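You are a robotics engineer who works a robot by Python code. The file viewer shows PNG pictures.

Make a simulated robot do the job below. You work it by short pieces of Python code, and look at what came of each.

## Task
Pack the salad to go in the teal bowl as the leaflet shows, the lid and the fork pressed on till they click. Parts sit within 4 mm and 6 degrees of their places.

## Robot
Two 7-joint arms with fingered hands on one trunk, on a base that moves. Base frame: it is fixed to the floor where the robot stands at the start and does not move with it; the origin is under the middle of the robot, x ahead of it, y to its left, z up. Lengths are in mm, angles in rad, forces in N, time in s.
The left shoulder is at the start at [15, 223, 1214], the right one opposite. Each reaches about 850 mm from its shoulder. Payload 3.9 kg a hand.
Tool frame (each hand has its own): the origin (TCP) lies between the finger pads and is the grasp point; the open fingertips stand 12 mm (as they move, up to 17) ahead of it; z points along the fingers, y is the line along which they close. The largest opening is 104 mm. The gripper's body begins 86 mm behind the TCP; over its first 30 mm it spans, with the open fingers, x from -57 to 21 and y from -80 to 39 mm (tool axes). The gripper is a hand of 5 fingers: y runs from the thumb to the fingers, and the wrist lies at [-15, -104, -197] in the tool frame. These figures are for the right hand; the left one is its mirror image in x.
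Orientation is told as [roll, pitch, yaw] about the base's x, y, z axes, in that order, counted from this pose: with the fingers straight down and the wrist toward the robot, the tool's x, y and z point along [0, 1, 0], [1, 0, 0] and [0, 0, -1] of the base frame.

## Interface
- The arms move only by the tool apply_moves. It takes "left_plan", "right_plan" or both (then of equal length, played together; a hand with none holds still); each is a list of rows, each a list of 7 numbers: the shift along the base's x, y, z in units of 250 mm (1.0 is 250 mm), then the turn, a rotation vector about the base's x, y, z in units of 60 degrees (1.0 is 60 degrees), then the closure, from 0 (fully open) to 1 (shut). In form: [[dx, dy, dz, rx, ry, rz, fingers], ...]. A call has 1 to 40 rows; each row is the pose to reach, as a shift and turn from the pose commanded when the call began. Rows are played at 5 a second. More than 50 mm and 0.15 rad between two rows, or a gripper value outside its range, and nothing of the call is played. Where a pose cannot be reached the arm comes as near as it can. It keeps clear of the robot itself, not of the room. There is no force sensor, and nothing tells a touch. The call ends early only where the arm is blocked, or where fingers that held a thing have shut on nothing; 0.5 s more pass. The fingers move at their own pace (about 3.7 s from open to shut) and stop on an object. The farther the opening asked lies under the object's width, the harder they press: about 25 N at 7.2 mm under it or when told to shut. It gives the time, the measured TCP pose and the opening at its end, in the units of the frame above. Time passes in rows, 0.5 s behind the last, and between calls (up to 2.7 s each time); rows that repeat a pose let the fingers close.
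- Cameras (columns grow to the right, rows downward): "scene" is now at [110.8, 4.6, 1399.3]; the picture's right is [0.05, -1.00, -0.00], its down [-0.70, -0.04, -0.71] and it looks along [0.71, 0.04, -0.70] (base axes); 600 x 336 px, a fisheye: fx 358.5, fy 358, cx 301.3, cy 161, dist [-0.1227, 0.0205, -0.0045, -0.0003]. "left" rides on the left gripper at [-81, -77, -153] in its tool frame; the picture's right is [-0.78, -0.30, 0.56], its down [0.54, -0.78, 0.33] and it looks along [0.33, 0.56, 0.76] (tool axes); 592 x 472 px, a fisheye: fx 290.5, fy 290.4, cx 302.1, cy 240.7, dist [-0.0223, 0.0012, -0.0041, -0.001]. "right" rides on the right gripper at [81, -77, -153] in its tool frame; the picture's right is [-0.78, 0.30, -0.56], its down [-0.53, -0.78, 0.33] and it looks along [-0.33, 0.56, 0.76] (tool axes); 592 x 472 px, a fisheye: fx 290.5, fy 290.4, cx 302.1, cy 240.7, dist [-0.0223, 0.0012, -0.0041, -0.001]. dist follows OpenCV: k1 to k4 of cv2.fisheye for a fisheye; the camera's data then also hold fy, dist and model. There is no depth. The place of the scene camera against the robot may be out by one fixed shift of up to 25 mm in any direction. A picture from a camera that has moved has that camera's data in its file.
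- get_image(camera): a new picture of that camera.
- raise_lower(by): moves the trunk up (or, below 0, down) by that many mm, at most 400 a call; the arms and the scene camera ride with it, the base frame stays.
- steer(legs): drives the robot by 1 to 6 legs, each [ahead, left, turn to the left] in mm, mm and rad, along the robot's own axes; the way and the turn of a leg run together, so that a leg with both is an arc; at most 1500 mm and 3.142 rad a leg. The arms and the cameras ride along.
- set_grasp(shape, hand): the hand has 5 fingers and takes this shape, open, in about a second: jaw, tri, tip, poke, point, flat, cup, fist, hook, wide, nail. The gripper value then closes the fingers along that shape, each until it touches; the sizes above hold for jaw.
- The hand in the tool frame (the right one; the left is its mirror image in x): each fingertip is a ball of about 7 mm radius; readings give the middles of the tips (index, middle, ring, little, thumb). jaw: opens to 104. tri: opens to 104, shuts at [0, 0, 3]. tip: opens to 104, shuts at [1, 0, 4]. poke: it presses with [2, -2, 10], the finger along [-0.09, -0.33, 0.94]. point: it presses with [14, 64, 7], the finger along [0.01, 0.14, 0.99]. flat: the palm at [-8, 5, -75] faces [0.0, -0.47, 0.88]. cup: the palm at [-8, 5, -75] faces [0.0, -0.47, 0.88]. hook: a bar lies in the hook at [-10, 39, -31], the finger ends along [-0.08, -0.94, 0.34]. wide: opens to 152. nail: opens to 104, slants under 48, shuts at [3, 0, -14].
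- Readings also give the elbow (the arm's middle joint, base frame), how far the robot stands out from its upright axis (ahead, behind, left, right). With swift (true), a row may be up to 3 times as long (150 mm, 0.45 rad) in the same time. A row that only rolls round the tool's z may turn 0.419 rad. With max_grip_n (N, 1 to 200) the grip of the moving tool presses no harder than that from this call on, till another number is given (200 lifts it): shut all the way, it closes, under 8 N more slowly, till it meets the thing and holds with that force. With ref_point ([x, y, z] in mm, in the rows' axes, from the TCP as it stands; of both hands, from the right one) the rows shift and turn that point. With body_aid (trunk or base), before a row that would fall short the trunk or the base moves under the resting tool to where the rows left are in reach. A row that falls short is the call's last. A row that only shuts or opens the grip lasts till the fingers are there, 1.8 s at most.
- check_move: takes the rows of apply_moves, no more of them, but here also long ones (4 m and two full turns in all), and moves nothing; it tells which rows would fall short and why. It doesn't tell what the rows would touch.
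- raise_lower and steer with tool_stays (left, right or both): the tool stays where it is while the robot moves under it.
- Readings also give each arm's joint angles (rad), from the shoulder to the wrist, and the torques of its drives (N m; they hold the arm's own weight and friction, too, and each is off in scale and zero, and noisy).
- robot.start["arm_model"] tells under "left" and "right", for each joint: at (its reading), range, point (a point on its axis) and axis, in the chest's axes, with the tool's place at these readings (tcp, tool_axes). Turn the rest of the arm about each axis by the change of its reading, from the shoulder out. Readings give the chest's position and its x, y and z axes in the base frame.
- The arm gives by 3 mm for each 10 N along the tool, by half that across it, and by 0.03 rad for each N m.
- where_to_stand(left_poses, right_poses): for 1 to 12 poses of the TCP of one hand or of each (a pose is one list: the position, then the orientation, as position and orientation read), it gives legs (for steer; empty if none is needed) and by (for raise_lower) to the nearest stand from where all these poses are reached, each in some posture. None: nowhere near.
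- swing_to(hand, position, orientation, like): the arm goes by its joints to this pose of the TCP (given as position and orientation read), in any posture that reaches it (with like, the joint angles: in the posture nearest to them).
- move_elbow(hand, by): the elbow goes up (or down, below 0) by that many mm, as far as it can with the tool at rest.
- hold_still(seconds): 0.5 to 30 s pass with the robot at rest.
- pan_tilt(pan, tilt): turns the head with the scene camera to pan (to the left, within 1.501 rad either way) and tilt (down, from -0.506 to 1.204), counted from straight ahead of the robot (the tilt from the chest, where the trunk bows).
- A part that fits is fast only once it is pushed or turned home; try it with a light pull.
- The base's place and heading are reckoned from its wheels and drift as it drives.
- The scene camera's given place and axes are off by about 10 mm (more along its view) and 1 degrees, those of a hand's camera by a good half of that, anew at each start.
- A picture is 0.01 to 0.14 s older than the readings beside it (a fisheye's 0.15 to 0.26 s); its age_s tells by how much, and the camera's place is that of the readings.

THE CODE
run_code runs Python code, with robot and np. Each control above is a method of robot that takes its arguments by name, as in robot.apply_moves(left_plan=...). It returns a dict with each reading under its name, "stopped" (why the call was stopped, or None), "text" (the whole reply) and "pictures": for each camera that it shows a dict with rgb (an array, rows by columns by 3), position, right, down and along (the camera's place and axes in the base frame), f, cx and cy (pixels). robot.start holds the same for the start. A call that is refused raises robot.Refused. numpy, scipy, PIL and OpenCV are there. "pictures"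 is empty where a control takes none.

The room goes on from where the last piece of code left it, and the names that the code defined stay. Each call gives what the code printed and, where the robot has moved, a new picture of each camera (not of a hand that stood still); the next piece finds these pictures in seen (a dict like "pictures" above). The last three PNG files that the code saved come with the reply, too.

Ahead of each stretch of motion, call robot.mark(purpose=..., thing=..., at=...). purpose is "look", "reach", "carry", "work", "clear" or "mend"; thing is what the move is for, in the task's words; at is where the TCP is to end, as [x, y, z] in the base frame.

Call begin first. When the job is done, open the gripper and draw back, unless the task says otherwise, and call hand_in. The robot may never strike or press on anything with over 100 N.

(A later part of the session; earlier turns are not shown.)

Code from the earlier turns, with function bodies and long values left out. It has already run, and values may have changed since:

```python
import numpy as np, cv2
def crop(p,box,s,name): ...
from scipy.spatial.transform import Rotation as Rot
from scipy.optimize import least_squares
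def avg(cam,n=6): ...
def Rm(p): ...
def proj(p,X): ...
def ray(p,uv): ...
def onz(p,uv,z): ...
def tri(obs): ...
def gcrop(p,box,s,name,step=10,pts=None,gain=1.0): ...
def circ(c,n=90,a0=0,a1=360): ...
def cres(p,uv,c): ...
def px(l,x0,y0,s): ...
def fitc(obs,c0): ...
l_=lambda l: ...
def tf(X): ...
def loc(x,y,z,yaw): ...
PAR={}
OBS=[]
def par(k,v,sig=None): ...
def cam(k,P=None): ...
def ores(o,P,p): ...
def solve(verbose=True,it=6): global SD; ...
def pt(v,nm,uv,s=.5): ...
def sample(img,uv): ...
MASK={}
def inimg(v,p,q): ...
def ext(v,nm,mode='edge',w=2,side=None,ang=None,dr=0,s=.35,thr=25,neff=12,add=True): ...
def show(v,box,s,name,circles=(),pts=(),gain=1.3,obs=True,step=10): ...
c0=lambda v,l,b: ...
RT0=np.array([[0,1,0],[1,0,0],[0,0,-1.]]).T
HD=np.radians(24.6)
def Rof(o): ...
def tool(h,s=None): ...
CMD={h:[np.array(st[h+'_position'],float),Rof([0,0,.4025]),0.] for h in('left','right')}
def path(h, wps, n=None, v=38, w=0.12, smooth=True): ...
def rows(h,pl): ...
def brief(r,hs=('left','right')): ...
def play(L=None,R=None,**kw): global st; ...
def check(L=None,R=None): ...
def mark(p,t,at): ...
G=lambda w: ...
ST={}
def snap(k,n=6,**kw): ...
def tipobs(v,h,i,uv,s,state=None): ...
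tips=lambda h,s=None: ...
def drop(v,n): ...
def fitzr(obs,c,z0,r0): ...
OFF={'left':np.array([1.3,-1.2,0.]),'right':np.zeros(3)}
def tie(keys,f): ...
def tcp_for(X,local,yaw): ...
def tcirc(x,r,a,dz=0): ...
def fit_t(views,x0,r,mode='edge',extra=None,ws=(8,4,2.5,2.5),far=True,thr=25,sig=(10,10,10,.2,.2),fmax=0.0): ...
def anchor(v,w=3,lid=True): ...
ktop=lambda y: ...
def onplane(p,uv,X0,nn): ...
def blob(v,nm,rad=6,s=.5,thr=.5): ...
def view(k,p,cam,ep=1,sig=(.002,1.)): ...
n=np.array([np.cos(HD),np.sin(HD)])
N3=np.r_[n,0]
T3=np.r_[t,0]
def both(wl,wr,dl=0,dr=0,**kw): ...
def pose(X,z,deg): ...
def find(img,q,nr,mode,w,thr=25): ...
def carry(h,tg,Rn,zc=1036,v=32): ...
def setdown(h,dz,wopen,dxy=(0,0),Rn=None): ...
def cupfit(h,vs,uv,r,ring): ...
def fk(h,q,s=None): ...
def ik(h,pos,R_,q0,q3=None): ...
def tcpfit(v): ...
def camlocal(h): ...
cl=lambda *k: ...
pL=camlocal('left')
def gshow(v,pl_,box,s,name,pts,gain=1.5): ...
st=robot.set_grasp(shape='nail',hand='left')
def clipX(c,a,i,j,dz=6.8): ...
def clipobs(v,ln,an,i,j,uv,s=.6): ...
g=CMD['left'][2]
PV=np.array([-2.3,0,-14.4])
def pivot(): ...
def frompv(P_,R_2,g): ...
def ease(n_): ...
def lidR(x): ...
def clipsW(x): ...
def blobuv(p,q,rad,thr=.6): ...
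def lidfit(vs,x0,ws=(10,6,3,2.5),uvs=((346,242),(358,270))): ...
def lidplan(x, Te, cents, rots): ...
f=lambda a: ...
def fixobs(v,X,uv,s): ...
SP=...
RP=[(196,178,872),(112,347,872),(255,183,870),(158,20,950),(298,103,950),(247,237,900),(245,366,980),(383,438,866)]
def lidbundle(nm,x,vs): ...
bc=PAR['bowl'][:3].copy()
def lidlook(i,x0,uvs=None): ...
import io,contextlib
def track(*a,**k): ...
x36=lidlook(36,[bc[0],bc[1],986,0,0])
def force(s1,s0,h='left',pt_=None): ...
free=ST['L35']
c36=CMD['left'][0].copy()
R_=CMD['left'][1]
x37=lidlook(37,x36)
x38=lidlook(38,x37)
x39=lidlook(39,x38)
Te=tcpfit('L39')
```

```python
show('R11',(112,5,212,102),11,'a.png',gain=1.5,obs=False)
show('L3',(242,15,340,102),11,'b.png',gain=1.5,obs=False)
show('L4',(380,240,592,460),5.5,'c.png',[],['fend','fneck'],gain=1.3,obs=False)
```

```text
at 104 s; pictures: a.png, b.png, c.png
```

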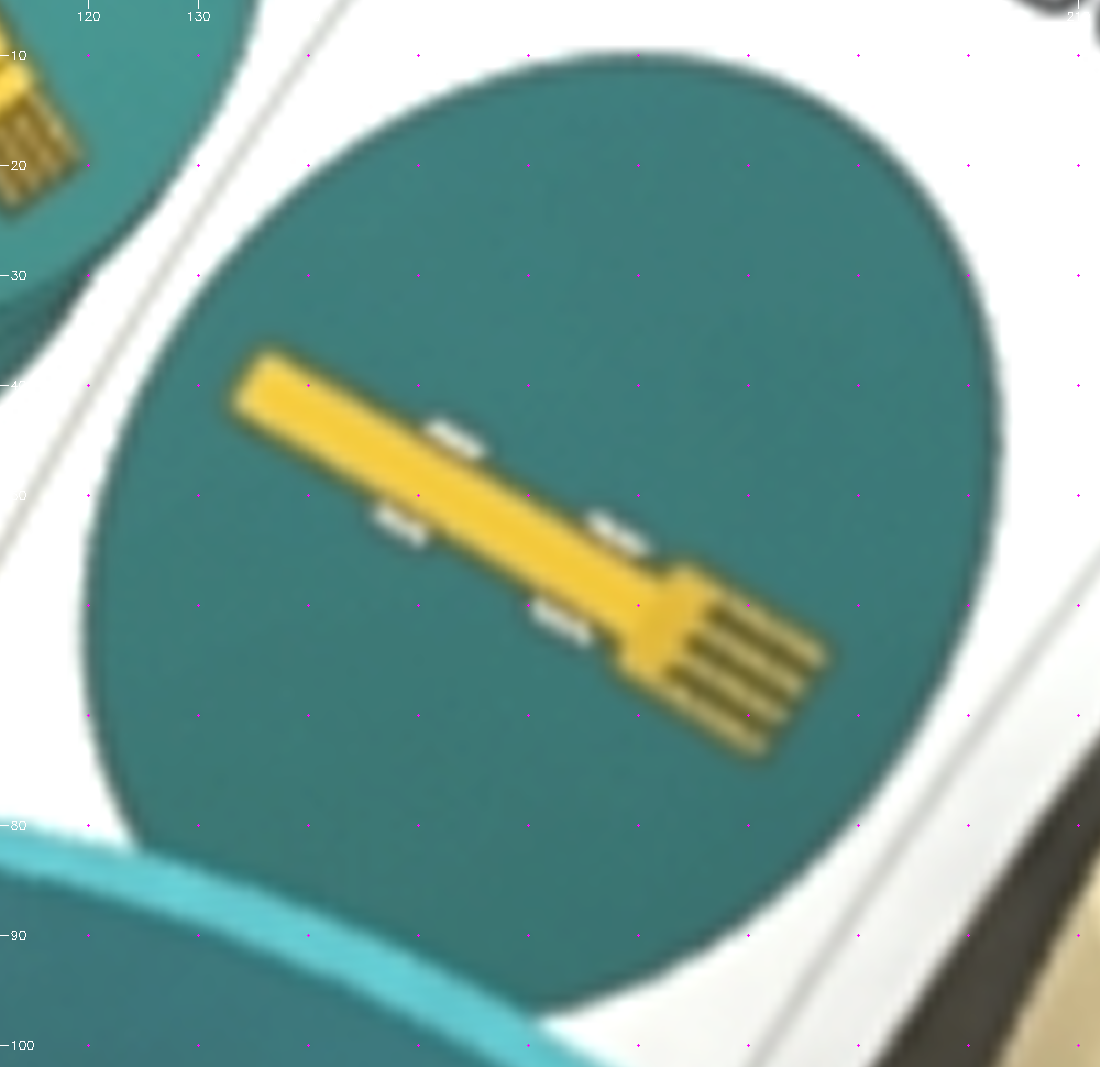

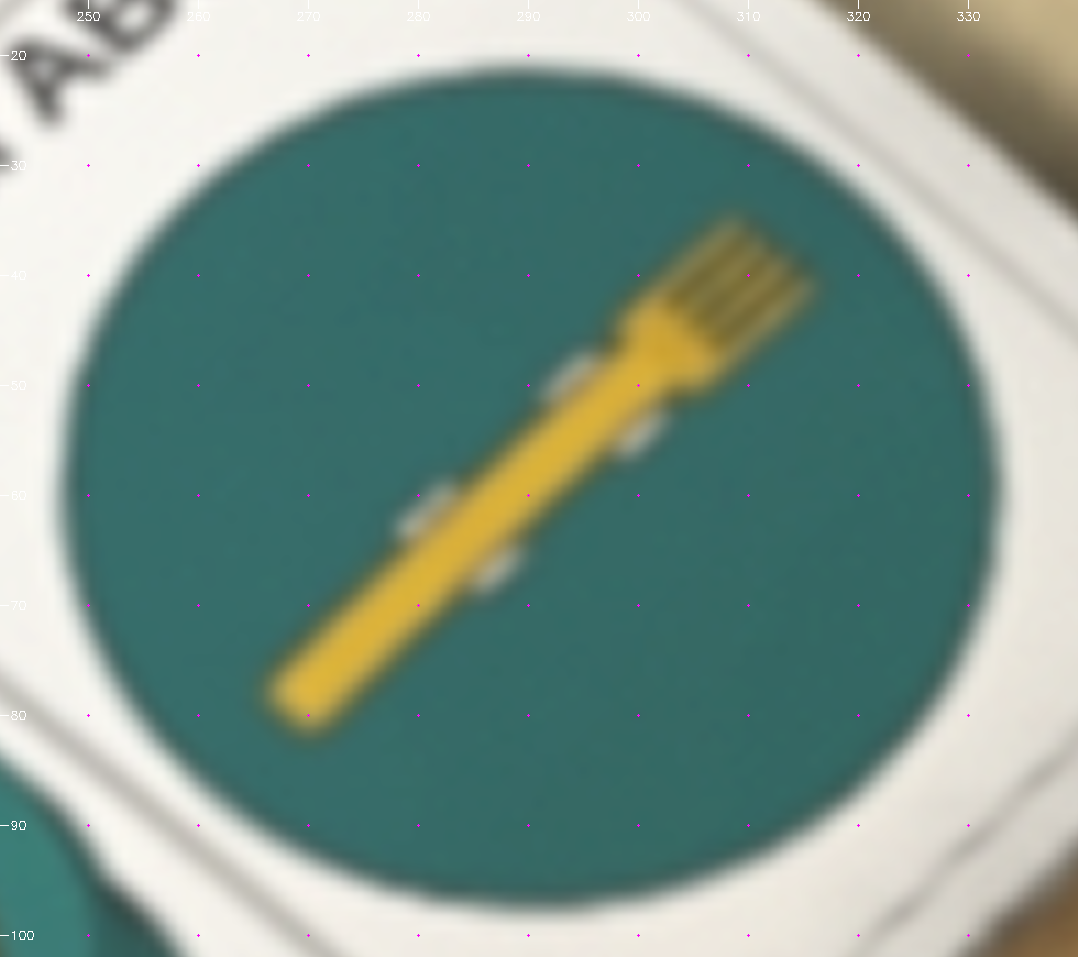

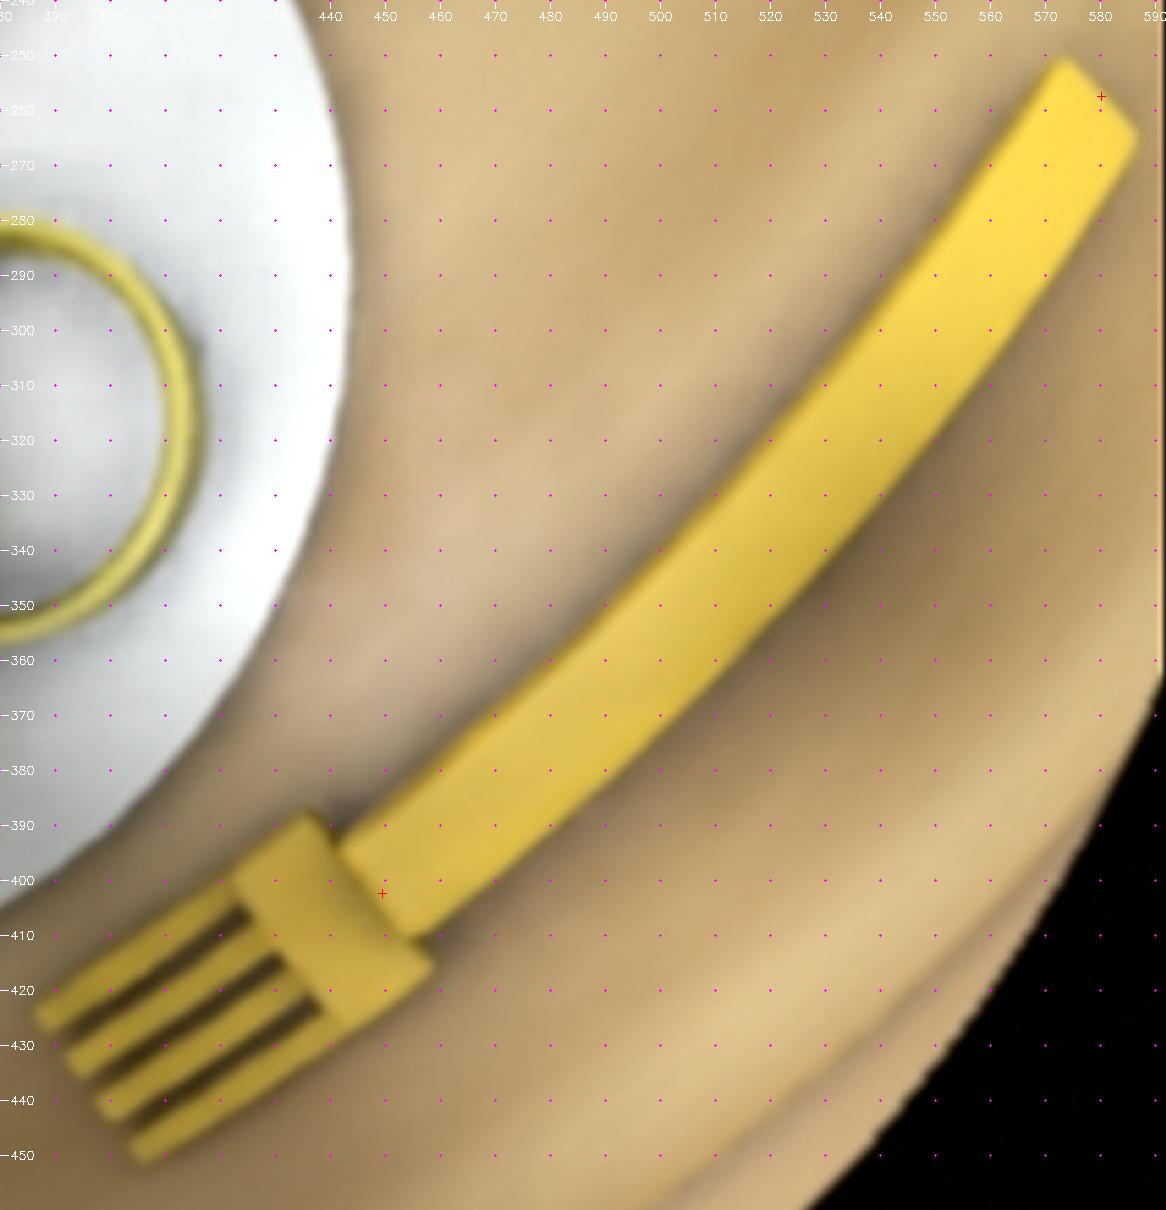

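```python
for v,b,q in(('R11',(112,5,11),[(158,332),(249,378),(428,482),(589,577),(642,609),(796,706),(885,762)]),('L3',(242,15,11),[(212,797),(289,714),(461,539),(604,407),(652,362),(776,251),(848,187)])):
    d=ray(cam(v),px(q,*b)); a=np.arccos(np.clip(d@d[0],-1,1)); u=np.tan(a-a[-1]/2)
    m=lambda k,u:(k[0]*u+k[1])/(1+k[2]*u); s_=least_squares(lambda k:m(k,u[[0,2,3,6]])-[-99,-22.2,22.2,99],[700,0,0]); print(v,m(s_.x,u))
b=(380,240,5.5); b2=(20,355,7)
F={}
for k,(q1,q2) in dict(e1=((1062,55),(1204,692)),e2=((1140,137),(1179,779)),n1=((340,848),(368,297)),n2=((412,942),(336,390)),t1=((32,1010),(129,63)),t2=((143,1167),(73,224)),h1=((310,808),(381,250)),h2=((438,968),(327,409))).items():
    F[k],e_=tri([(cam('L4'),px(q1,*b)),(cam('R13'),px(q2,*b2))]); print(k,F[k],tf(F[k]),e_)
print(PAR['fend'],PAR['fneck'],PAR['tray'])
```

```text
R11 [-99.09 -72.8  -21.81  21.81  35.85  76.27  99.09]
L3 [-99.1  -74.97 -21.73  21.73  36.79  75.8   99.1 ]
e1 [549.16 -27.53 885.53] [[ 487.86 -253.64  885.53]] [array([ 0.3, -0.2]), array([-0.2, -0.2])]
e2 [537.43 -33.35 885.75] [[ 474.77 -254.05  885.75]] [array([ 0.9, -0.5]), array([-0.5, -0.5])]
n1 [503.89  71.24 884.34] [[ 487.81 -144.98  884.34]] [array([-0.3,  0.6]), array([0.4, 0. ])]
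n2 [492.21  65.67 886.18] [[ 474.87 -145.19  886.18]] [array([-0.4,  0.7]), array([0.5, 0. ])]
t1 [492.21 109.43 875.99] [[ 493.09 -105.4   875.99]] [array([-0.2,  0.4]), array([ 0.2, -0. ])]
t2 [470.93  99.33 877.81] [[ 469.53 -105.73  877.81]] [array([-0.2,  0.5]), array([ 0.3, -0.1])]
h1 [508.41  74.21 879.99] [[ 493.16 -144.17  879.99]] [array([-0.4,  0.7]), array([0.5, 0.1])]
h2 [487.2   64.3  879.96] [[ 469.75 -144.34  879.96]] [array([-0.4,  0.8]), array([0.5, 0. ])]
[543.64 -31.27 882.46] [497.86  68.07 882.1 ] [609.55 180.02 877.83  89.01]
at 104 s; pictures: none, as the robot has not moved
```

```python
fe=(F['e1']+F['e2'])/2; fn=(F['n1']+F['n2'])/2; fd=(fn-fe); fd[2]=0; fd/=np.linalg.norm(fd); FA=np.arctan2(fd[1],fd[0]); print(np.degrees(FA))
gp=np.r_[(fe+72.5*fd)[:2],882.5]; yf=FA-1.5*np.pi
OFF['left']=np.array([1.5,-.5,-1.]); c=CMD['left'][0]; y0=CMD['left'][1].as_euler('xyz')[2]
def wp(P_,roll,yaw,w,*a): 
    R_2=Rof([roll,0,yaw]); return (frompv(np.array(P_,float),R_2,0)[0]+OFF['left'],R_2,G(w))+a
P0=pivot()
pl=[(c-[0,0,2.5],R_,g),(c-[0,0,2.5],R_,G(32))]
pl+=path('left',[(c+[0,0,35],R_,G(32),20),wp(np.r_[P0[:2]*.25+gp[:2]*.75,1035],0,y0*.55+yf*.45,28),wp(np.r_[gp[:2]-10*n,990],.2,y0*.15+yf*.85,27),wp(gp+[0,0,55],.24,yf,27),wp(gp+[0,0,24],.24,yf,27,18)],v=34,w=.14)
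print(len(pl)); tx=robot.check_move(left_plan=rows('left',pl))['text']; print(tx)
q,e_=ik('left',pl[-1][0],pl[-1][1],np.array([1.1,.55,-1.4,1.6,1.7,-1.8,-2.])); print(q,e_,fk('left',q)[2][3:6])
box=np.array([[x_,y_,z_] for x_ in(-24,58) for y_ in(-80,45) for z_ in(-86,-116,-140)]+[[x_,y_,z_] for x_ in(-20,55) for y_ in(-55,55) for z_ in(-30,-60)]+[[0,y_,-5] for y_ in(-45,0,40)]+[[-81,-77,-125]])
def clear(p):
    X=p[0]+box@(p[1].as_matrix()@RT0).T; return np.min(np.maximum(np.hypot(*(X-bc)[:,:2].T)-99,X[:,2]-983))
print(np.array([clear(p) for p in pl]).round())
```

```text
114.58431543842914
30
left hand would fall short: row 29, 30 (row 29: joint 6, 7 at its end (1 is at the shoulder); short by 3.0 mm and 1.571 rad; another posture of the arm reaches the last pose; with body_aid the robot looks for a place from which the rows are in reach)
left fingertips at the last pose, as now bent (base frame): [[498.0, 30.0, 905.0], [515.0, 37.0, 952.0], [522.0, 25.0, 962.0], [527.0, 15.0, 969.0], [528.0, 43.0, 906.0]]
[ 1.1   0.64 -1.27  1.6   1.84 -1.79 -2.21] 0.0012866684596567653 [array([ 324.86,  232.81, 1091.35]), array([ 418.63,  202.18, 1084.98]), array([ 598.6 ,  102.76, 1087.23])]
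[-2. -2.  9. 22. 33. 36. 37. 38. 38. 39. 39. 40. 41. 41. 40. 36. 35. 46. 52. 48. 44. 40. 37. 30. 22. 17. 14. 13. 13.  6.]
at 104 s; pictures: scene
```

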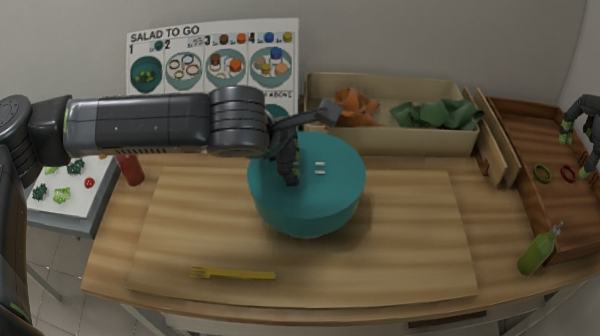

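```python
def rows(h,pl):
    out=[];prev=np.zeros(3)
    for p,r_,g_ in pl:
        rv=(r_*CMD[h][1].inv()).as_rotvec(); a=np.linalg.norm(rv)
        if a>2 and rv@prev<0: rv=rv*(1-2*np.pi/a)
        prev=rv; out.append([float(x) for x in list((p-CMD[h][0])/250)+list(rv/np.radians(60))+[g_]])
    return out
pl=pl[:2]+[(p,r_,min(g_,G(27))) if i>3 else (p,r_,G(32)) for i,(p,r_,g_) in enumerate(pl[2:])]
A=np.array(rows('left',pl)); print(np.linalg.norm(np.diff(A[:,3:6],axis=0),axis=1).max()*1.047,np.linalg.norm(np.diff(A[:,:3],axis=0),axis=1).max()*250,(1-A[:,6])*104)
tx=robot.check_move(left_plan=rows('left',pl))['text']; print(tx)
if tx.startswith('every'):
    mark('reach','fork',pl[-1][0]-[0,0,24]); r=play(L=pl); snap('L40');snap('S40');snap('R40')
    show('L40',(150,130,480,440),3.5,'a.png',['bowlLow'],list(F.values())+tips('left'),gain=1.4)
```

```text
0.14373058798231236 16.69697301738671 [10.   32.   32.   32.   32.   32.   31.06 30.67 30.28 29.89 29.51 29.12 28.73 28.36 28.07 27.88 27.77 27.66 27.55 27.44 27.33 27.23 27.12 27.04 27.   27.
 27.   27.   27.   27.  ]
every row is in reach
left fingertips at the last pose, as now bent (base frame): [[498.0, 30.0, 905.0], [515.0, 37.0, 952.0], [522.0, 24.0, 962.0], [527.0, 15.0, 969.0], [528.0, 43.0, 906.0]]
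t 110.8 stopped: None
left [514.8, 33.5, 892.8] [0.238, -0.002, -2.712] w 27.5 cmd [516.99  29.84 892.06] 
  tips [[-1.7, 20.7, -13.9], [9.2, -3.9, -47.9], [24.9, -7.0, -54.4], [35.9, -8.3, -61.8], [-2.5, -22.5, -13.8]] 
  q [1.372, 0.67, -1.653, 1.613, 2.046, -1.578, -2.295] tau [15.36, 0.18, 6.28, -0.26, 0.64, -0.23, 0.01] elbow [338.1, 248.5, 1155.1]
chest [220.0, -249.0, 1212.3]
at 111 s; pictures: scene, left, a.png
```

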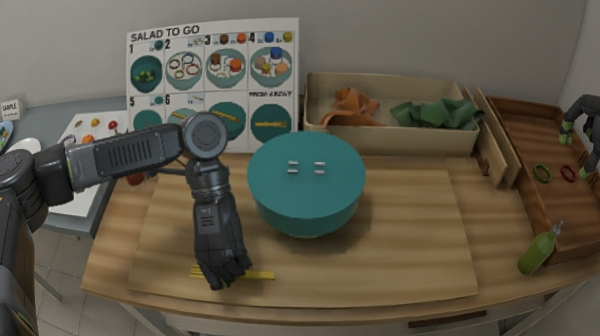

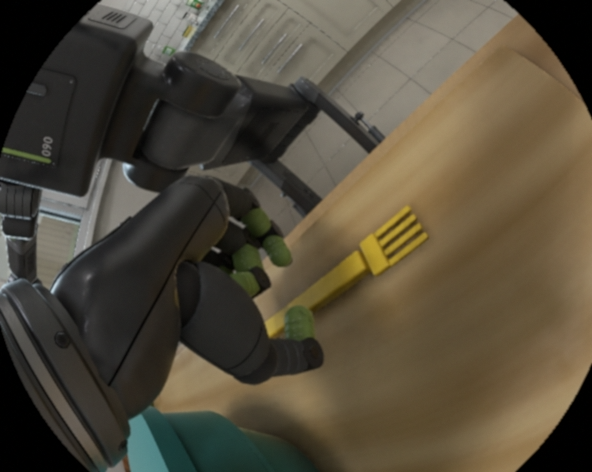

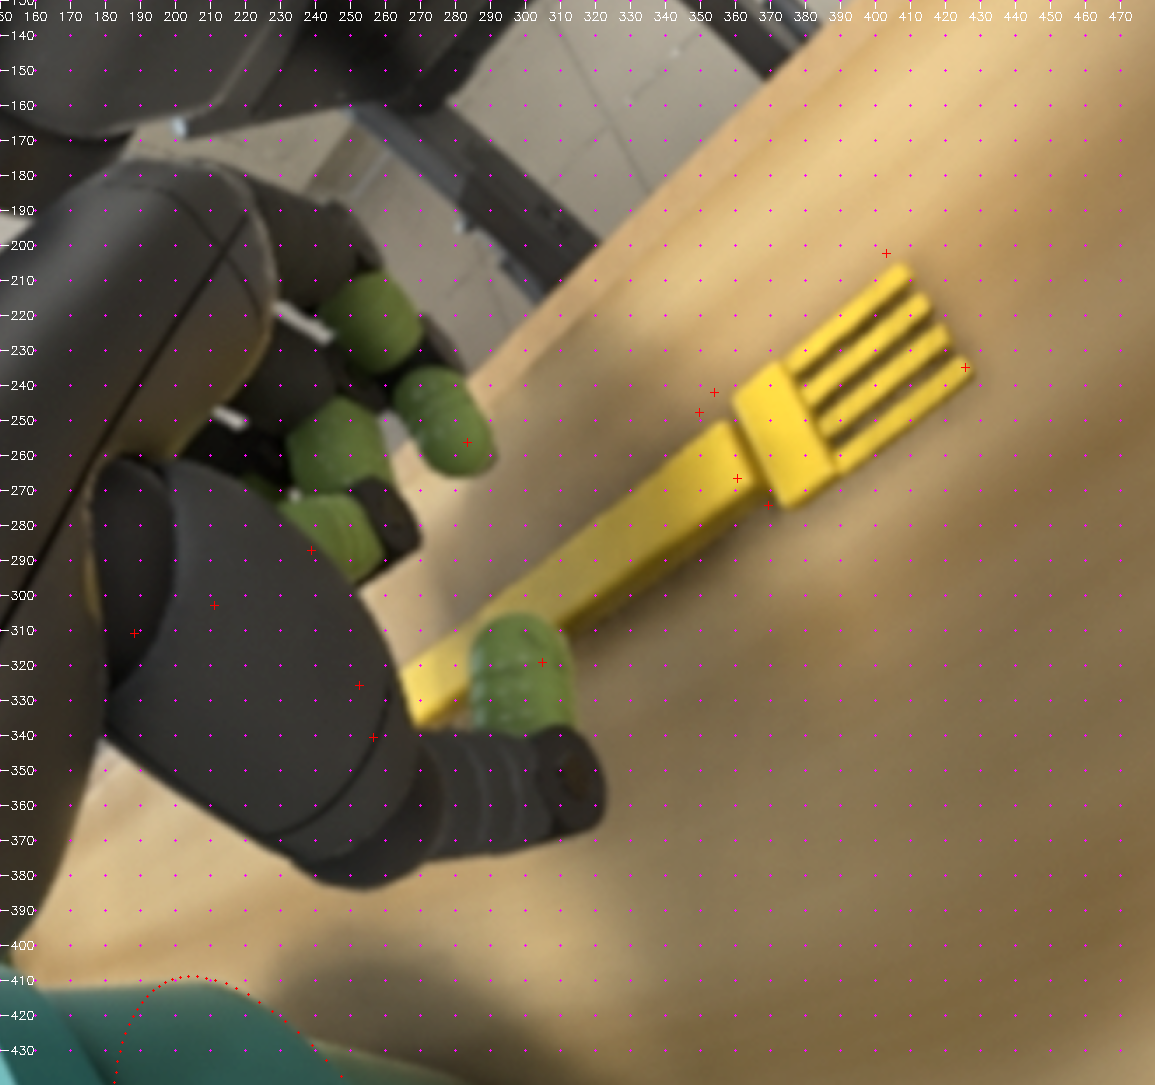

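```python
par('fork',[*(fe+73.6*fd)[:2],884,FA],[10,10,10,.1]); par('fsh',[109,6.75,12,39.6,4.5,7],[5,1,1,3,3,3])
def fpts(sh): 
    Lh,w,W,Lt,h1,h2=sh; n0=35.4
    return dict(e1=[n0-Lh,-w,0],e2=[n0-Lh,w,0],n1=[n0,-w,0],n2=[n0,w,0],h1=[n0,-W,-h1],h2=[n0,W,-h1],t1=[n0+Lt,-W,-h2],t2=[n0+Lt,W,-h2])
def fobs(v,D,b,s=.7):
    ks=list(D); uv=px([D[k] for k in ks],*b)
    OBS.append(dict(v=v,t='f',n=['fork','fsh'],uv=uv,s=s,f=lambda P,p:((proj(p,Rot.from_rotvec([0,0,P['fork'][3]]).apply([fpts(P['fsh'])[k] for k in ks])+P['fork'][:3])-uv)/s).ravel()))
fobs('L4',dict(e1=(1062,55),e2=(1140,137),n1=(340,848),n2=(412,942),t1=(32,1010),t2=(143,1167),h1=(310,808),h2=(438,968)),(380,240,5.5))
fobs('R13',dict(e1=(1204,692),e2=(1179,779),n1=(368,297),n2=(336,390),t1=(129,63),t2=(73,224),h1=(381,250),h2=(327,409)),(20,355,7))
fobs('L40',dict(n2=(724,417),n1=(760,483),h2=(731,397),h1=(786,512),t2=(904,260),t1=(975,375)),(150,130,3.5))
fobs('L3',dict(n1=(873,1212),n2=(909,1257),h1=(858,1191),h2=(913,1271),t1=(694,1318),t2=(750,1395)),(230,0,3),.9)
solve(['fork','fsh','vL40','cL','lid','tray'],it=5); print(np.degrees(PAR['fork'][3]),[(o['v'],(o['r']*o['s']).round(1)) for o in OBS if o['n']==['fork','fsh']])
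Te=tcpfit('L40'); T,Rr=tool('left'); print(Te,CMD['left'][0]-Te); d=PAR['fork'][:3]-(Te+Rr@[-1.8,-.6,-14.4]); print('fork-pivot',d,d@N3,d@T3)
```

```text
fork [512.18  36.95 882.28   2.  ] +- [0.4  0.33 1.06 0.  ]
fsh [110.76   6.71  11.83  38.91   4.44   6.24] +- [0.66 0.16 0.15 0.31 0.62 0.67]
vL40 [ 0.47 -0.93 -0.16 -1.41 -0.88  0.23] +- [1.91 1.93 1.97 0.69 0.51 0.89]
cL [-10.08  -4.87  -5.26   0.3    1.43   6.93] +- [0.71 0.76 0.8  0.27 0.28 0.34]
lid [ 702.04 -241.49  887.47   99.03] +- [0.26 0.2  0.38 0.1 ]
tray [609.66 180.18 877.64  89.04] +- [0.28 0.33 0.46 0.14]
114.40912643361217 [('L4', array([ 0.3, -0.2,  0.4,  0.3, -0.7,  0.4, -0.5,  0.5, -0. ,  0.2,  0.4, -0.2,  0.7, -0.1,  0.3,  0.3])), ('R13', array([ 0.3, -0.1, -0.7, -0.6, -0.2, -0.4, -0.1, -0.7, -0.1,  0.4,  0.1, -0.1,  0.7,  0.4,  0.4,  0.3])), ('L40', array([ 0.8, -0. , -0.7, -0. , -0.1,  0.2, -0.4,  0.1, -0.1, -0.1,  0.2, -0.4])), ('L3', array([-0.4, -0.4, -0.9,  0.1, -1. , -0.8,  0.7, -0.9, -0.5, -0.1,  0.3, -0.1]))]
[513.61  31.19 894.27] [ 3.38 -1.35 -2.21]
fork-pivot [  0.14   0.82 -25.56] 0.47115165758036753 0.6847441003320952
at 111 s; pictures: none, as the robot has not moved
```

```python
c=CMD['left'][0]+.5*N3; R_=CMD['left'][1]; free=st; mark('reach','fork',Te-[0,0,26])
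r=play(L=[(c-[0,0,dz],R_,G(27)) for dz in(5,14,21,25.5,27.6)]+[(c-[0,0,27.6],R_,G(3))],max_grip_n=9); print(force(st,free))
snap('L41',4); gshow('L41',pL,(200,170,440,360),4,'a.png',list(np.array(st['left_fingertips'])[[0,1,4]]),1.5)
```

```text
t 113.9 stopped: None
left [513.7, 31.2, 866.3] [0.238, -0.004, -2.712] w 11.1 cmd [517.44  30.05 864.46] 
  tips [[-2.9, 11.6, -14.1], [9.4, -4.1, -53.2], [23.9, -6.9, -59.8], [36.0, -7.4, -66.9], [-2.5, -12.9, -14.6]] 
  q [1.335, 0.651, -1.682, 1.576, 2.019, -1.538, -2.33] tau [15.23, 1.17, 6.1, -1.03, -0.09, 0.17, -0.05] elbow [340.2, 242.5, 1141.9]
chest [217.9, -249.4, 1212.9]
(np.float64(5.4), array([-2.38, -1.56,  2.87]))
at 114 s; pictures: scene, left, a.png
```

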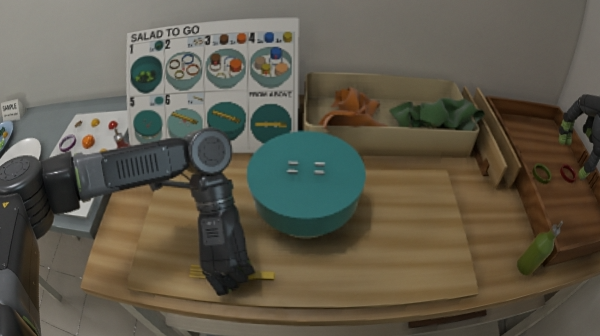

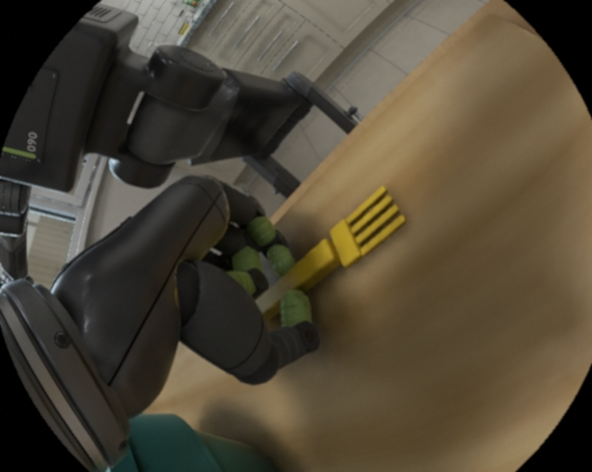

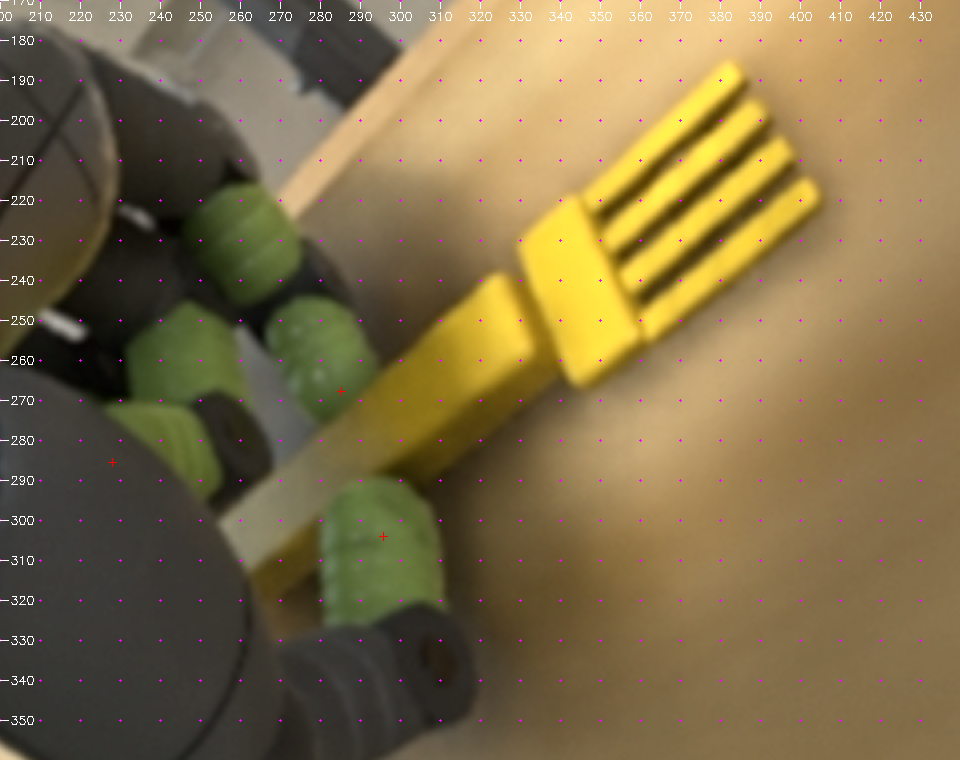

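```python
MASK['R40']=MASK['R35']; track('S21','S40',[p for p in SP if p[0]>260 or p[1]>280]); track('R18','R40',RP); solve(False,it=2)
x40=lidbundle('lid40',x39,['S40','R40'])
uv=[blobuv(cam('S40'),q,4.2,.4) for q in proj(cam('S40'),clipsW(np.r_[x40,HD+np.pi/2]))]; X=onz(cam('S40'),uv,x40[2]+6.8); d=X[:2].mean(0)-X[2:].mean(0); print(X.mean(0),np.degrees(np.arctan2(d[1],d[0])))
g=CMD['left'][2]; wq=(1-g)*104; OFF['left']=np.array([3.3,-1.,-1.]); P0=pivot()-OFF['left']; y1=yf+np.pi; lc=np.r_[x40[:2],1002]
pl=path('left',[wp(P0+[0,0,22],.24,yf,wq,12),wp(P0+[0,0,110]-10*N3,.24,yf+.9,wq),wp(np.r_[P0[:2]*.8+lc[:2]*.2,1030],.24,yf+1.6,wq),wp(np.r_[lc[:2],1030],.24,y1,wq),wp(lc,.24,y1,wq,15)],v=34,w=.14)
A=np.array(rows('left',pl)); print(len(pl),np.linalg.norm(np.diff(A[:,3:6],axis=0),axis=1).max()*1.047,np.array([clear(p) for p in pl]).round())
tx=robot.check_move(left_plan=rows('left',pl))['text']; print(tx)
if tx.startswith('every'):
    mark('carry','fork',pl[-1][0]-[0,0,12]); r=play(L=pl); snap('L42');snap('S42',8);snap('R42',8)
    show('L42',(230,170,430,360),5.5,'a.png',[],list(clipsW(np.r_[x40,HD+np.pi/2])),gain=1.4)
    show('S42',(230,110,390,240),6,'b.png',[],gain=1.5)
```

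```text
lid40 [696.44 -15.28 983.6   -0.     0.  ] +- [0.43 0.53 0.75 0.   0.  ]
vS40 [ 0.07 -0.46  0.09  0.04 -0.24 -0.12] +- [1.21 1.03 0.9  0.73 0.72 0.59]
vR40 [-2.02  1.03 -0.82 -1.02 -0.65  0.77] +- [1.06 1.18 0.89 0.53 0.53 0.48]
offset [0.68 0.32 4.28] tilt [-0.18  0.07] [('S40', 0.02, 0.13), ('S40', 0.0, 0.14), ('R40', 0.02, 0.11), ('R40', 0.01, 0.06)]
[696.12 -15.13 990.4 ] 113.66241996680711
28 0.1385947833559362 [ 3.  3.  6. 16. 20. 27. 34. 43. 51. 40. 49. 54. 40. 34. 37. 37. 37. 37. 37. 37. 37. 37. 37. 37. 34. 26. 15.  9.]
every row is in reach
left fingertips at the last pose, as now bent (base frame): [[709.0, -11.0, 1000.0], [693.0, -15.0, 1041.0], [685.0, -5.0, 1052.0], [680.0, 4.0, 1061.0], [686.0, -22.0, 1002.0]]
t 120.0 stopped: None
left [696.3, -11.0, 988.8] [0.239, 0.002, 0.427] w 10.5 cmd [697.39 -11.14 987.56] 
  tips [[-3.5, 10.8, -13.6], [9.1, -3.0, -54.7], [25.4, -6.2, -62.5], [36.9, -6.4, -68.3], [-2.8, -14.3, -15.3]] 
  q [1.607, 0.276, -1.689, 1.688, 0.908, -1.588, 1.391] tau [16.96, -1.4, 6.37, -0.99, -0.86, -0.14, 0.11] elbow [436.9, 162.1, 1220.1]
chest [220.6, -250.6, 1214.2]
at 120 s; pictures: scene, left, a.png, b.png
```

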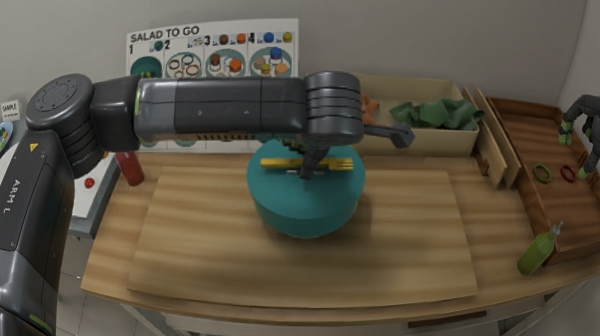

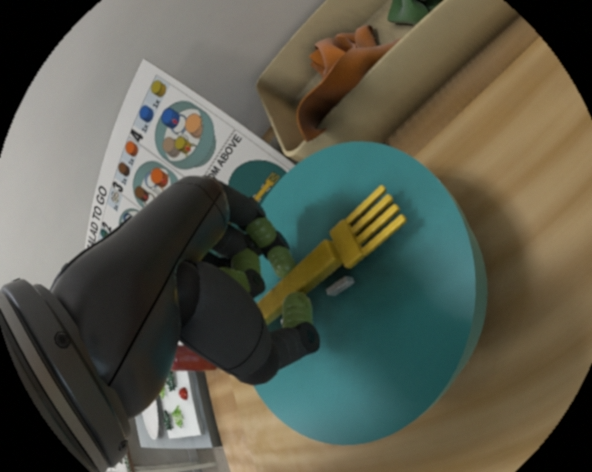

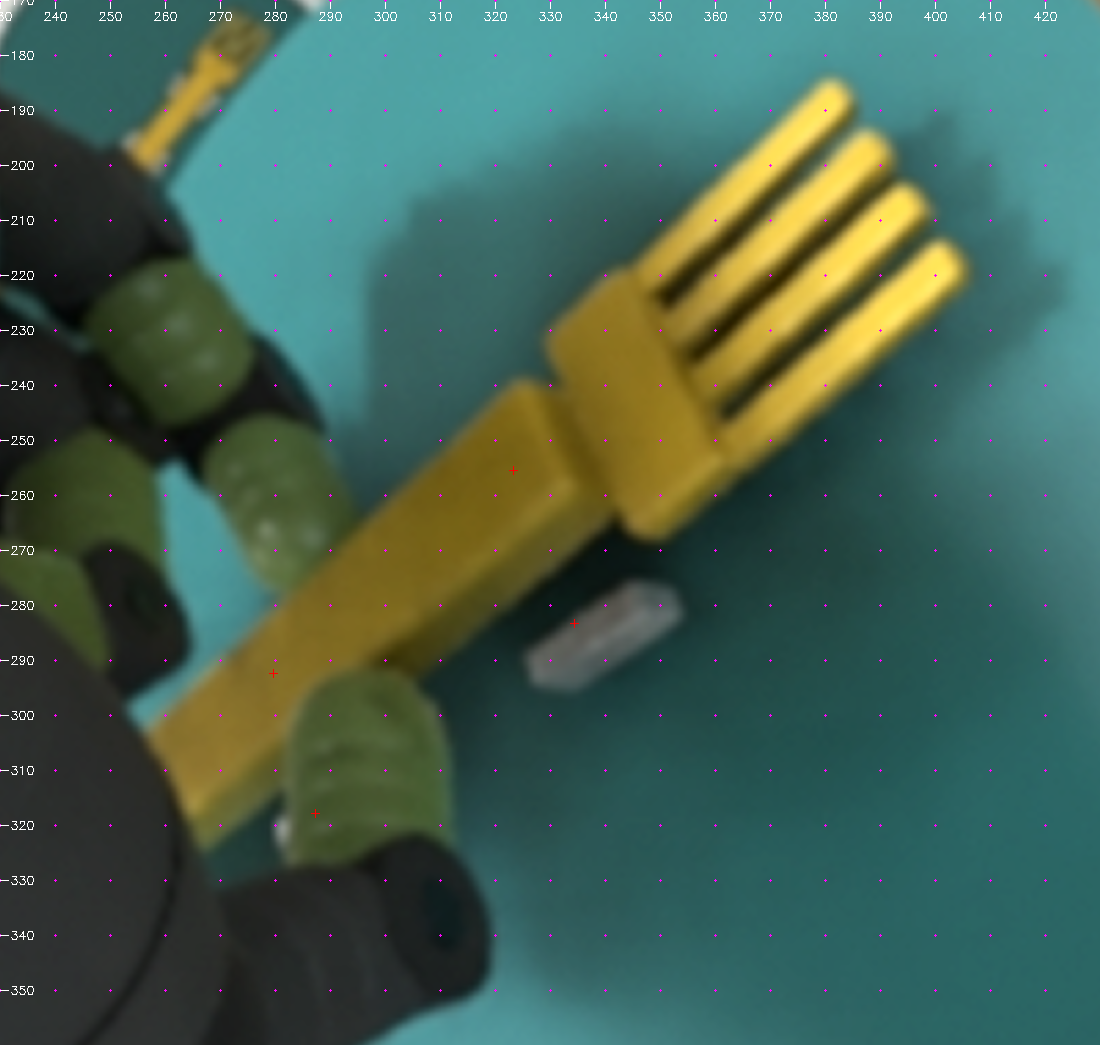

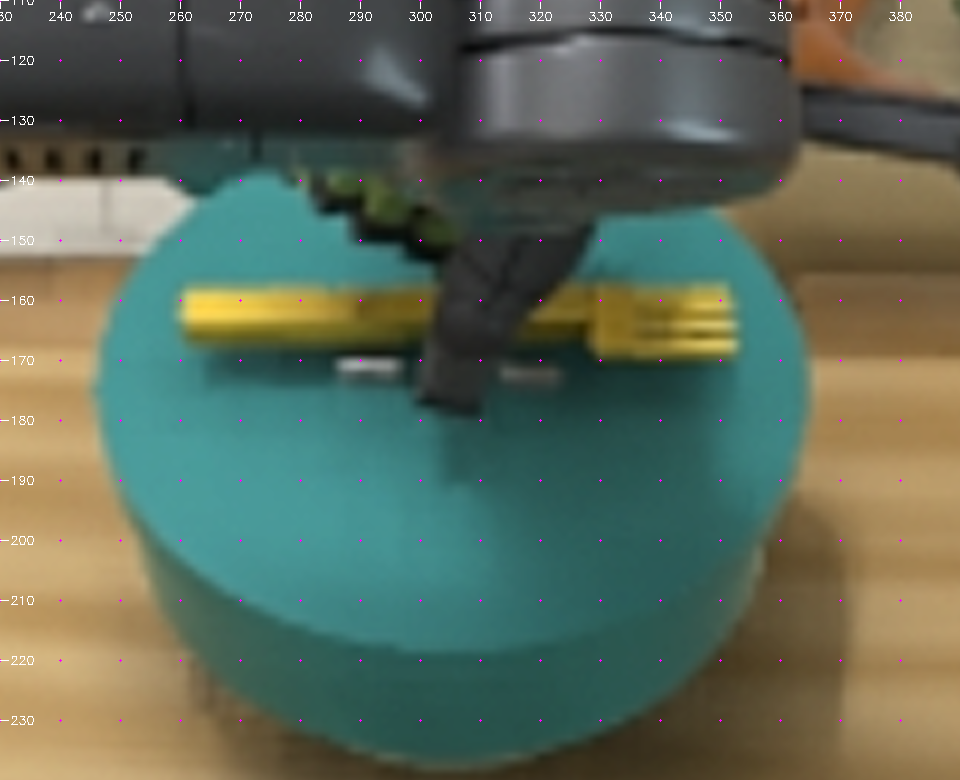

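```python
for v in('S39','R39'): drop(v,'bowlLow')
par('low2',PAR['bowlLow']); tie(['bowlLow','low2'],lambda P:(P['bowlLow']-P['low2'])[2:]/.05)
MASK['S42']=[[(230,100),(230,143),(370,147),(370,100)]]; MASK['R42']=MASK['R35']+[[(0,0),(0,120),(75,100),(75,0)]]; MASK['L42']=MASK['L29']+[[(225,185),(225,150),(295,160),(265,210)]]
track('S21','S42',[p for p in SP if p[0]>300 or p[1]>280]); track('R18','R42',RP); solve(False,it=2)
for v in('S39','R39','S40','R40','S42','R42'): ext(v,'low2','teal',side='near',w=2.5)
x42=lidbundle('lid40',x40,['S40','R40','L42','S42','R42']); x42=lidbundle('lid40',x42,['S40','R40','L42','S42','R42'])
ext('L42','low2','teal',side='near',w=3,ang=[(225,270)]); solve(['bowl','bowlLow','low2','lid36','lid37','lid38','lid39','lid40'],it=3); x42=PAR['lid40']
def forkW(y,ks): return (Rot.from_rotvec([0,0,y[3]])*Rot.from_euler('xy',y[4:6])).apply([fpts(PAR['fsh'])[k] for k in ks])+y[:3]
def forkfit(D,y0):
    f=lambda y:np.concatenate([((proj(cam(v),forkW(y,list(d)))-px(list(d.values()),*b))/s).ravel() for v,d,b,s in D]+[[y[4]/.03]])
    s_=least_squares(f,y0); print('fork',s_.x[:3],np.degrees(s_.x[3:]),'res',s_.fun.round(1)); return s_.x
y=forkfit([('L42',dict(n2=(527,375),n1=(574,484),h2=(543,342),h1=(631,533),t2=(831,76),t1=(958,264)),(230,170,5.5),.7),
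 ('S42',dict(e2=(179,323),e1=(183,288)) if False else dict(e1=(179,324),e2=(183,288),t1=(738,349),t2=(729,286)),(230,110,6),.5)],[*x42[:2],1003,HD-np.pi/2,0,0])
d=y[:3]-x42[:3]; print('n,t,z',d@N3,d@T3,d[2])
cX=onz(cam('L42'),px((592,620),230,170,5.5),x42[2]+6.8)[0]-x42[:3]; print('clip',cX@N3,cX@T3)
cX=onz(cam('S42'),px([(370,365),(531,372)],230,110,6),x42[2]+6.8)-x42[:3]; print('clips S',cX@N3,cX@T3)
for i in(38,39):
    p=cam(f'L{i}'); xx=PAR[f'lid{i}']; X=onz(p,[blobuv(p,np.array(q),16) for q in([348,246],[360,274])],xx[2]+6.8)-xx[:3]; print(i,X@N3,X@T3)
Te=tcpfit('L42'); T,Rr=tool('left'); d=Te+Rr@[-2.8,-.8,-14.4]-x42[:3]; print('pivot',d@N3,d@T3,d[2],CMD['left'][0]-Te)
show('L42',(230,170,430,360),5.5,'a.png',[],list(clipsW(np.r_[x42,HD+np.pi/2]))+list(forkW(y,['n1','n2','h1','h2','t1','t2'])),gain=1.8)
```

```text
lid40 [696.47 -15.16 983.16  -0.     0.  ] +- [0.26 0.31 0.41 0.   0.  ]
vS40 [-0.12 -0.34 -0.25 -0.12 -0.2   0.01] +- [1.17 0.99 0.82 0.64 0.68 0.55]
vR40 [-1.61  1.32 -1.04 -1.13 -0.53  0.94] +- [1.   1.12 0.84 0.5  0.49 0.42]
vL42 [ 0.12 -0.46  0.23 -0.52 -0.26  0.52] +- [1.8  1.83 1.88 0.47 0.45 0.51]
vS42 [ 0.32 -0.5  -0.35 -0.01 -0.05 -0.15] +- [1.19 1.   0.83 0.65 0.68 0.55]
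vR42 [-2.05  1.21  0.01 -0.56 -1.3  -0.96] +- [1.03 1.15 0.86 0.51 0.5  0.42]
offset [0.85 0.47 3.88] tilt [-0.18  0.09] [('S40', -0.0, 0.14), ('S40', -0.02, 0.14), ('R40', 0.0, 0.11), ('R40', 0.01, 0.04), ('L42', 0.0, 0.07), ('S42', 0.05, 0.08), ('S42', 0.01, 0.12), ('R42', 0.06, 0.1), ('R42', 0.0, 0.05)]
lid40 [696.47 -15.16 983.16  -0.     0.  ] +- [0.26 0.31 0.41 0.   0.  ]
vS40 [-0.12 -0.34 -0.25 -0.12 -0.2   0.01] +- [1.17 0.99 0.82 0.64 0.68 0.55]
vR40 [-1.61  1.32 -1.04 -1.13 -0.52  0.94] +- [1.   1.12 0.84 0.5  0.49 0.42]
vL42 [ 0.11 -0.46  0.24 -0.52 -0.26  0.52] +- [1.8  1.83 1.88 0.47 0.45 0.51]
vS42 [ 0.32 -0.5  -0.35 -0.01 -0.05 -0.15] +- [1.19 1.   0.83 0.65 0.68 0.55]
vR42 [-2.05  1.21  0.01 -0.56 -1.3  -0.96] +- [1.03 1.15 0.86 0.51 0.5  0.42]
offset [0.85 0.47 3.88] tilt [-0.18  0.09] [('S40', -0.0, 0.14), ('S40', -0.02, 0.14), ('R40', 0.0, 0.11), ('R40', 0.02, 0.04), ('L42', 0.0, 0.07), ('S42', 0.05, 0.08), ('S42', 0.01, 0.12), ('R42', 0.06, 0.1), ('R42', 0.0, 0.05)]
bowl [695.61 -15.65 979.29  94.02] +- [0.17 0.18 0.28 0.07]
bowlLow [695.62 -15.65 924.38  93.65] +- [0.17 0.18 0.35 0.13]
low2 [696.61 -15.26 924.39  93.65] +- [0.21 0.24 0.36 0.14]
lid36 [696.01 -15.45 984.45   0.    -0.01] +- [0.31 0.36 0.51 0.   0.  ]
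lid37 [695.8  -15.55 984.07  -0.01  -0.  ] +- [0.31 0.36 0.51 0.   0.  ]
lid38 [695.85 -15.24 982.41  -0.01  -0.  ] +- [0.33 0.37 0.51 0.   0.  ]
lid39 [696.77 -15.02 982.91  -0.     0.  ] +- [0.32 0.37 0.52 0.   0.  ]
lid40 [696.7  -14.8  982.76  -0.     0.  ] +- [0.22 0.26 0.36 0.   0.  ]
fork [ 697.92  -16.47 1004.42] [-63.77  -1.1   -0.29] res [-0.1 -1.1  0.8 -0.1 -0.8 -0.3 -0.5  0.9 -0.   0.   0.5  0.2  0.1  0.   0.   0.5 -0.4 -0.4 -0.5  0.3 -0.6]
n,t,z 0.41146673134615874 -2.023849256661741 21.651725626434654
clip -9.4766294895226 -23.298906900728074
clips S [ -8.76 -10.59] [ 22.23 -21.35]
38 [  8.84 -10.11] [-22.85 -21.88]
39 [  8.76 -10.23] [-22.16 -21.85]
pivot 0.9698607650484748 -1.4438703896359815 19.283820049290284 [ 1.04 -1.33 -1.16]
at 120 s; pictures: a.png
```

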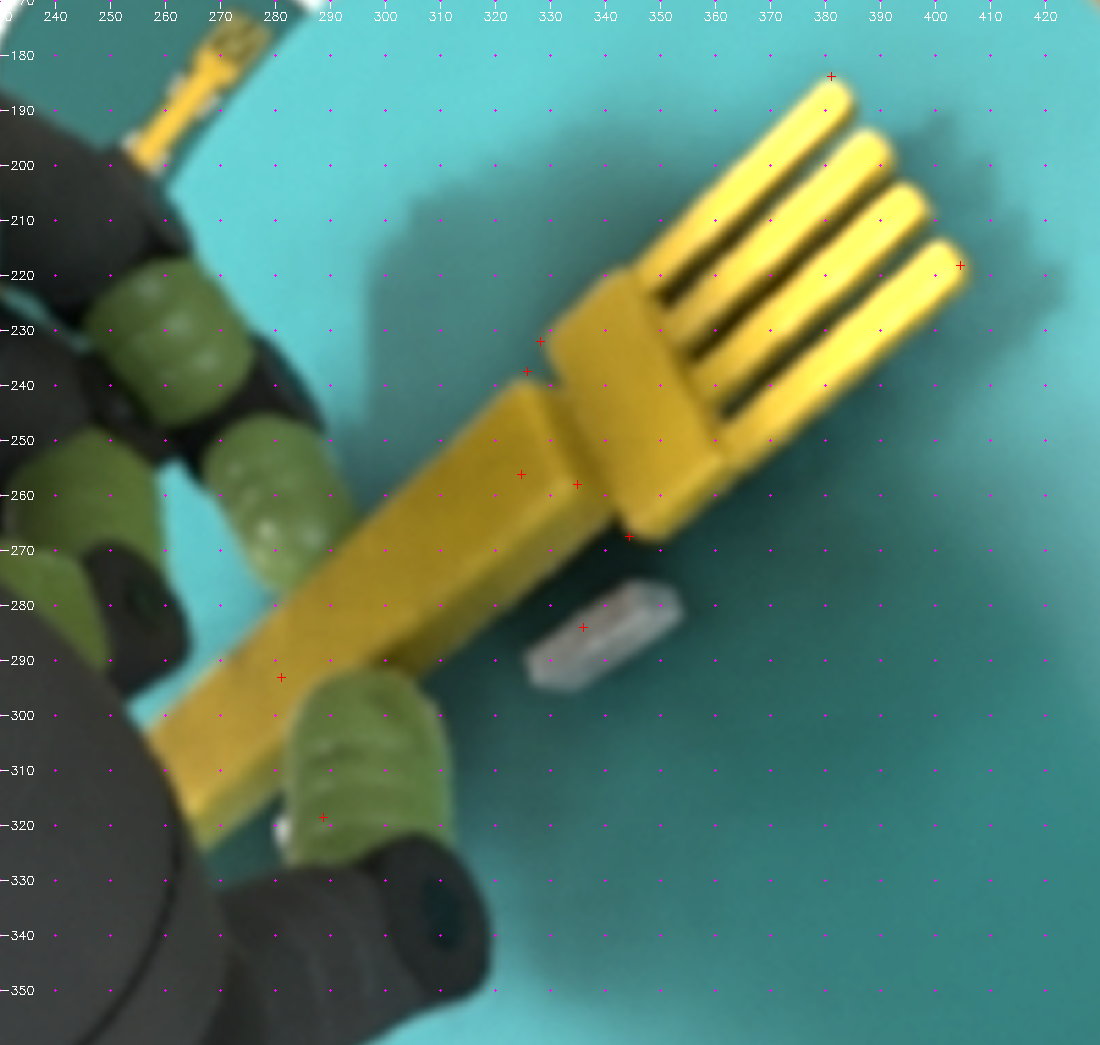

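```python
dR=Rot.from_rotvec([0,0,np.radians(-3.1)])
tgt=x42[:3]-.6*T3-.1*N3
pl=lidplan(y,Te,[tgt+[0,0,20],tgt+[0,0,18.2]],[dR,dR]); mark('carry','fork',pl[-1][0]-[0,0,8]); r=play(L=pl)
def forklook(i,lidn='lid40'):
    snap(f'L{i}');snap(f'S{i}',8)
    MASK[f'L{i}']=MASK['L42']; MASK[f'S{i}']=[[(230,100),(230,148),(370,153),(370,100)]]
    track('S21',f'S{i}',[p for p in SP if p[0]>300 or p[1]>280]); solve(False,it=1); ext(f'S{i}','low2','teal',side='near',w=2.5)
    LV.extend([f'L{i}',f'S{i}'])
    with contextlib.redirect_stdout(io.StringIO()): x=lidbundle(lidn,PAR[lidn],LV)
    Te=tcpfit(f'L{i}'); T,Rr=tool('left'); d=Te+Rr@[-2.8,-.8,-14.4]-x[:3]; print('lid',x[:3],'pivot',d@N3,d@T3,d[2],CMD['left'][0]-Te); return x,Te
LV=['S40','R40','L42','S42','R42']
x43,Te=forklook(43); y43=np.r_[x43[:3]-.6*T3+[0,0,18.2],np.radians(-66.9),0,0]
cpts=lambda x:list(clipsW(np.r_[x,np.radians(113.1)]))
show('L43',(230,170,430,360),5.5,'a.png',[],cpts(x43)+list(forkW(y43,['n1','n2','h1','h2','t1','t2'])),gain=1.8)
show('S43',(250,145,365,195),12,'b.png',[],cpts(x43)+list(forkW(y43,['e1','e2','t1','t2'])),gain=1.6)
```

```text
t 120.8 stopped: None
left [695.4, -9.9, 984.7] [0.239, 0.003, 0.379] w 10.5 cmd [696.69  -9.98 984.11] 
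  tips [[-3.5, 10.8, -13.6], [9.1, -3.0, -54.7], [25.4, -6.2, -62.5], [36.9, -6.4, -68.3], [-2.8, -14.3, -15.3]] 
  q [1.602, 0.295, -1.695, 1.705, 0.895, -1.553, 1.354] tau [17.58, -0.39, 7.16, -1.43, -0.75, -0.21, 0.06] elbow [433.3, 168.4, 1217.4]
chest [220.6, -250.6, 1214.2]
lid [696.68 -14.88 982.78] pivot -0.10154234695797779 0.3971994082284516 14.771137212142435 [ 1.83 -1.4  -0.11]
at 121 s; pictures: scene, left, a.png, b.png
```

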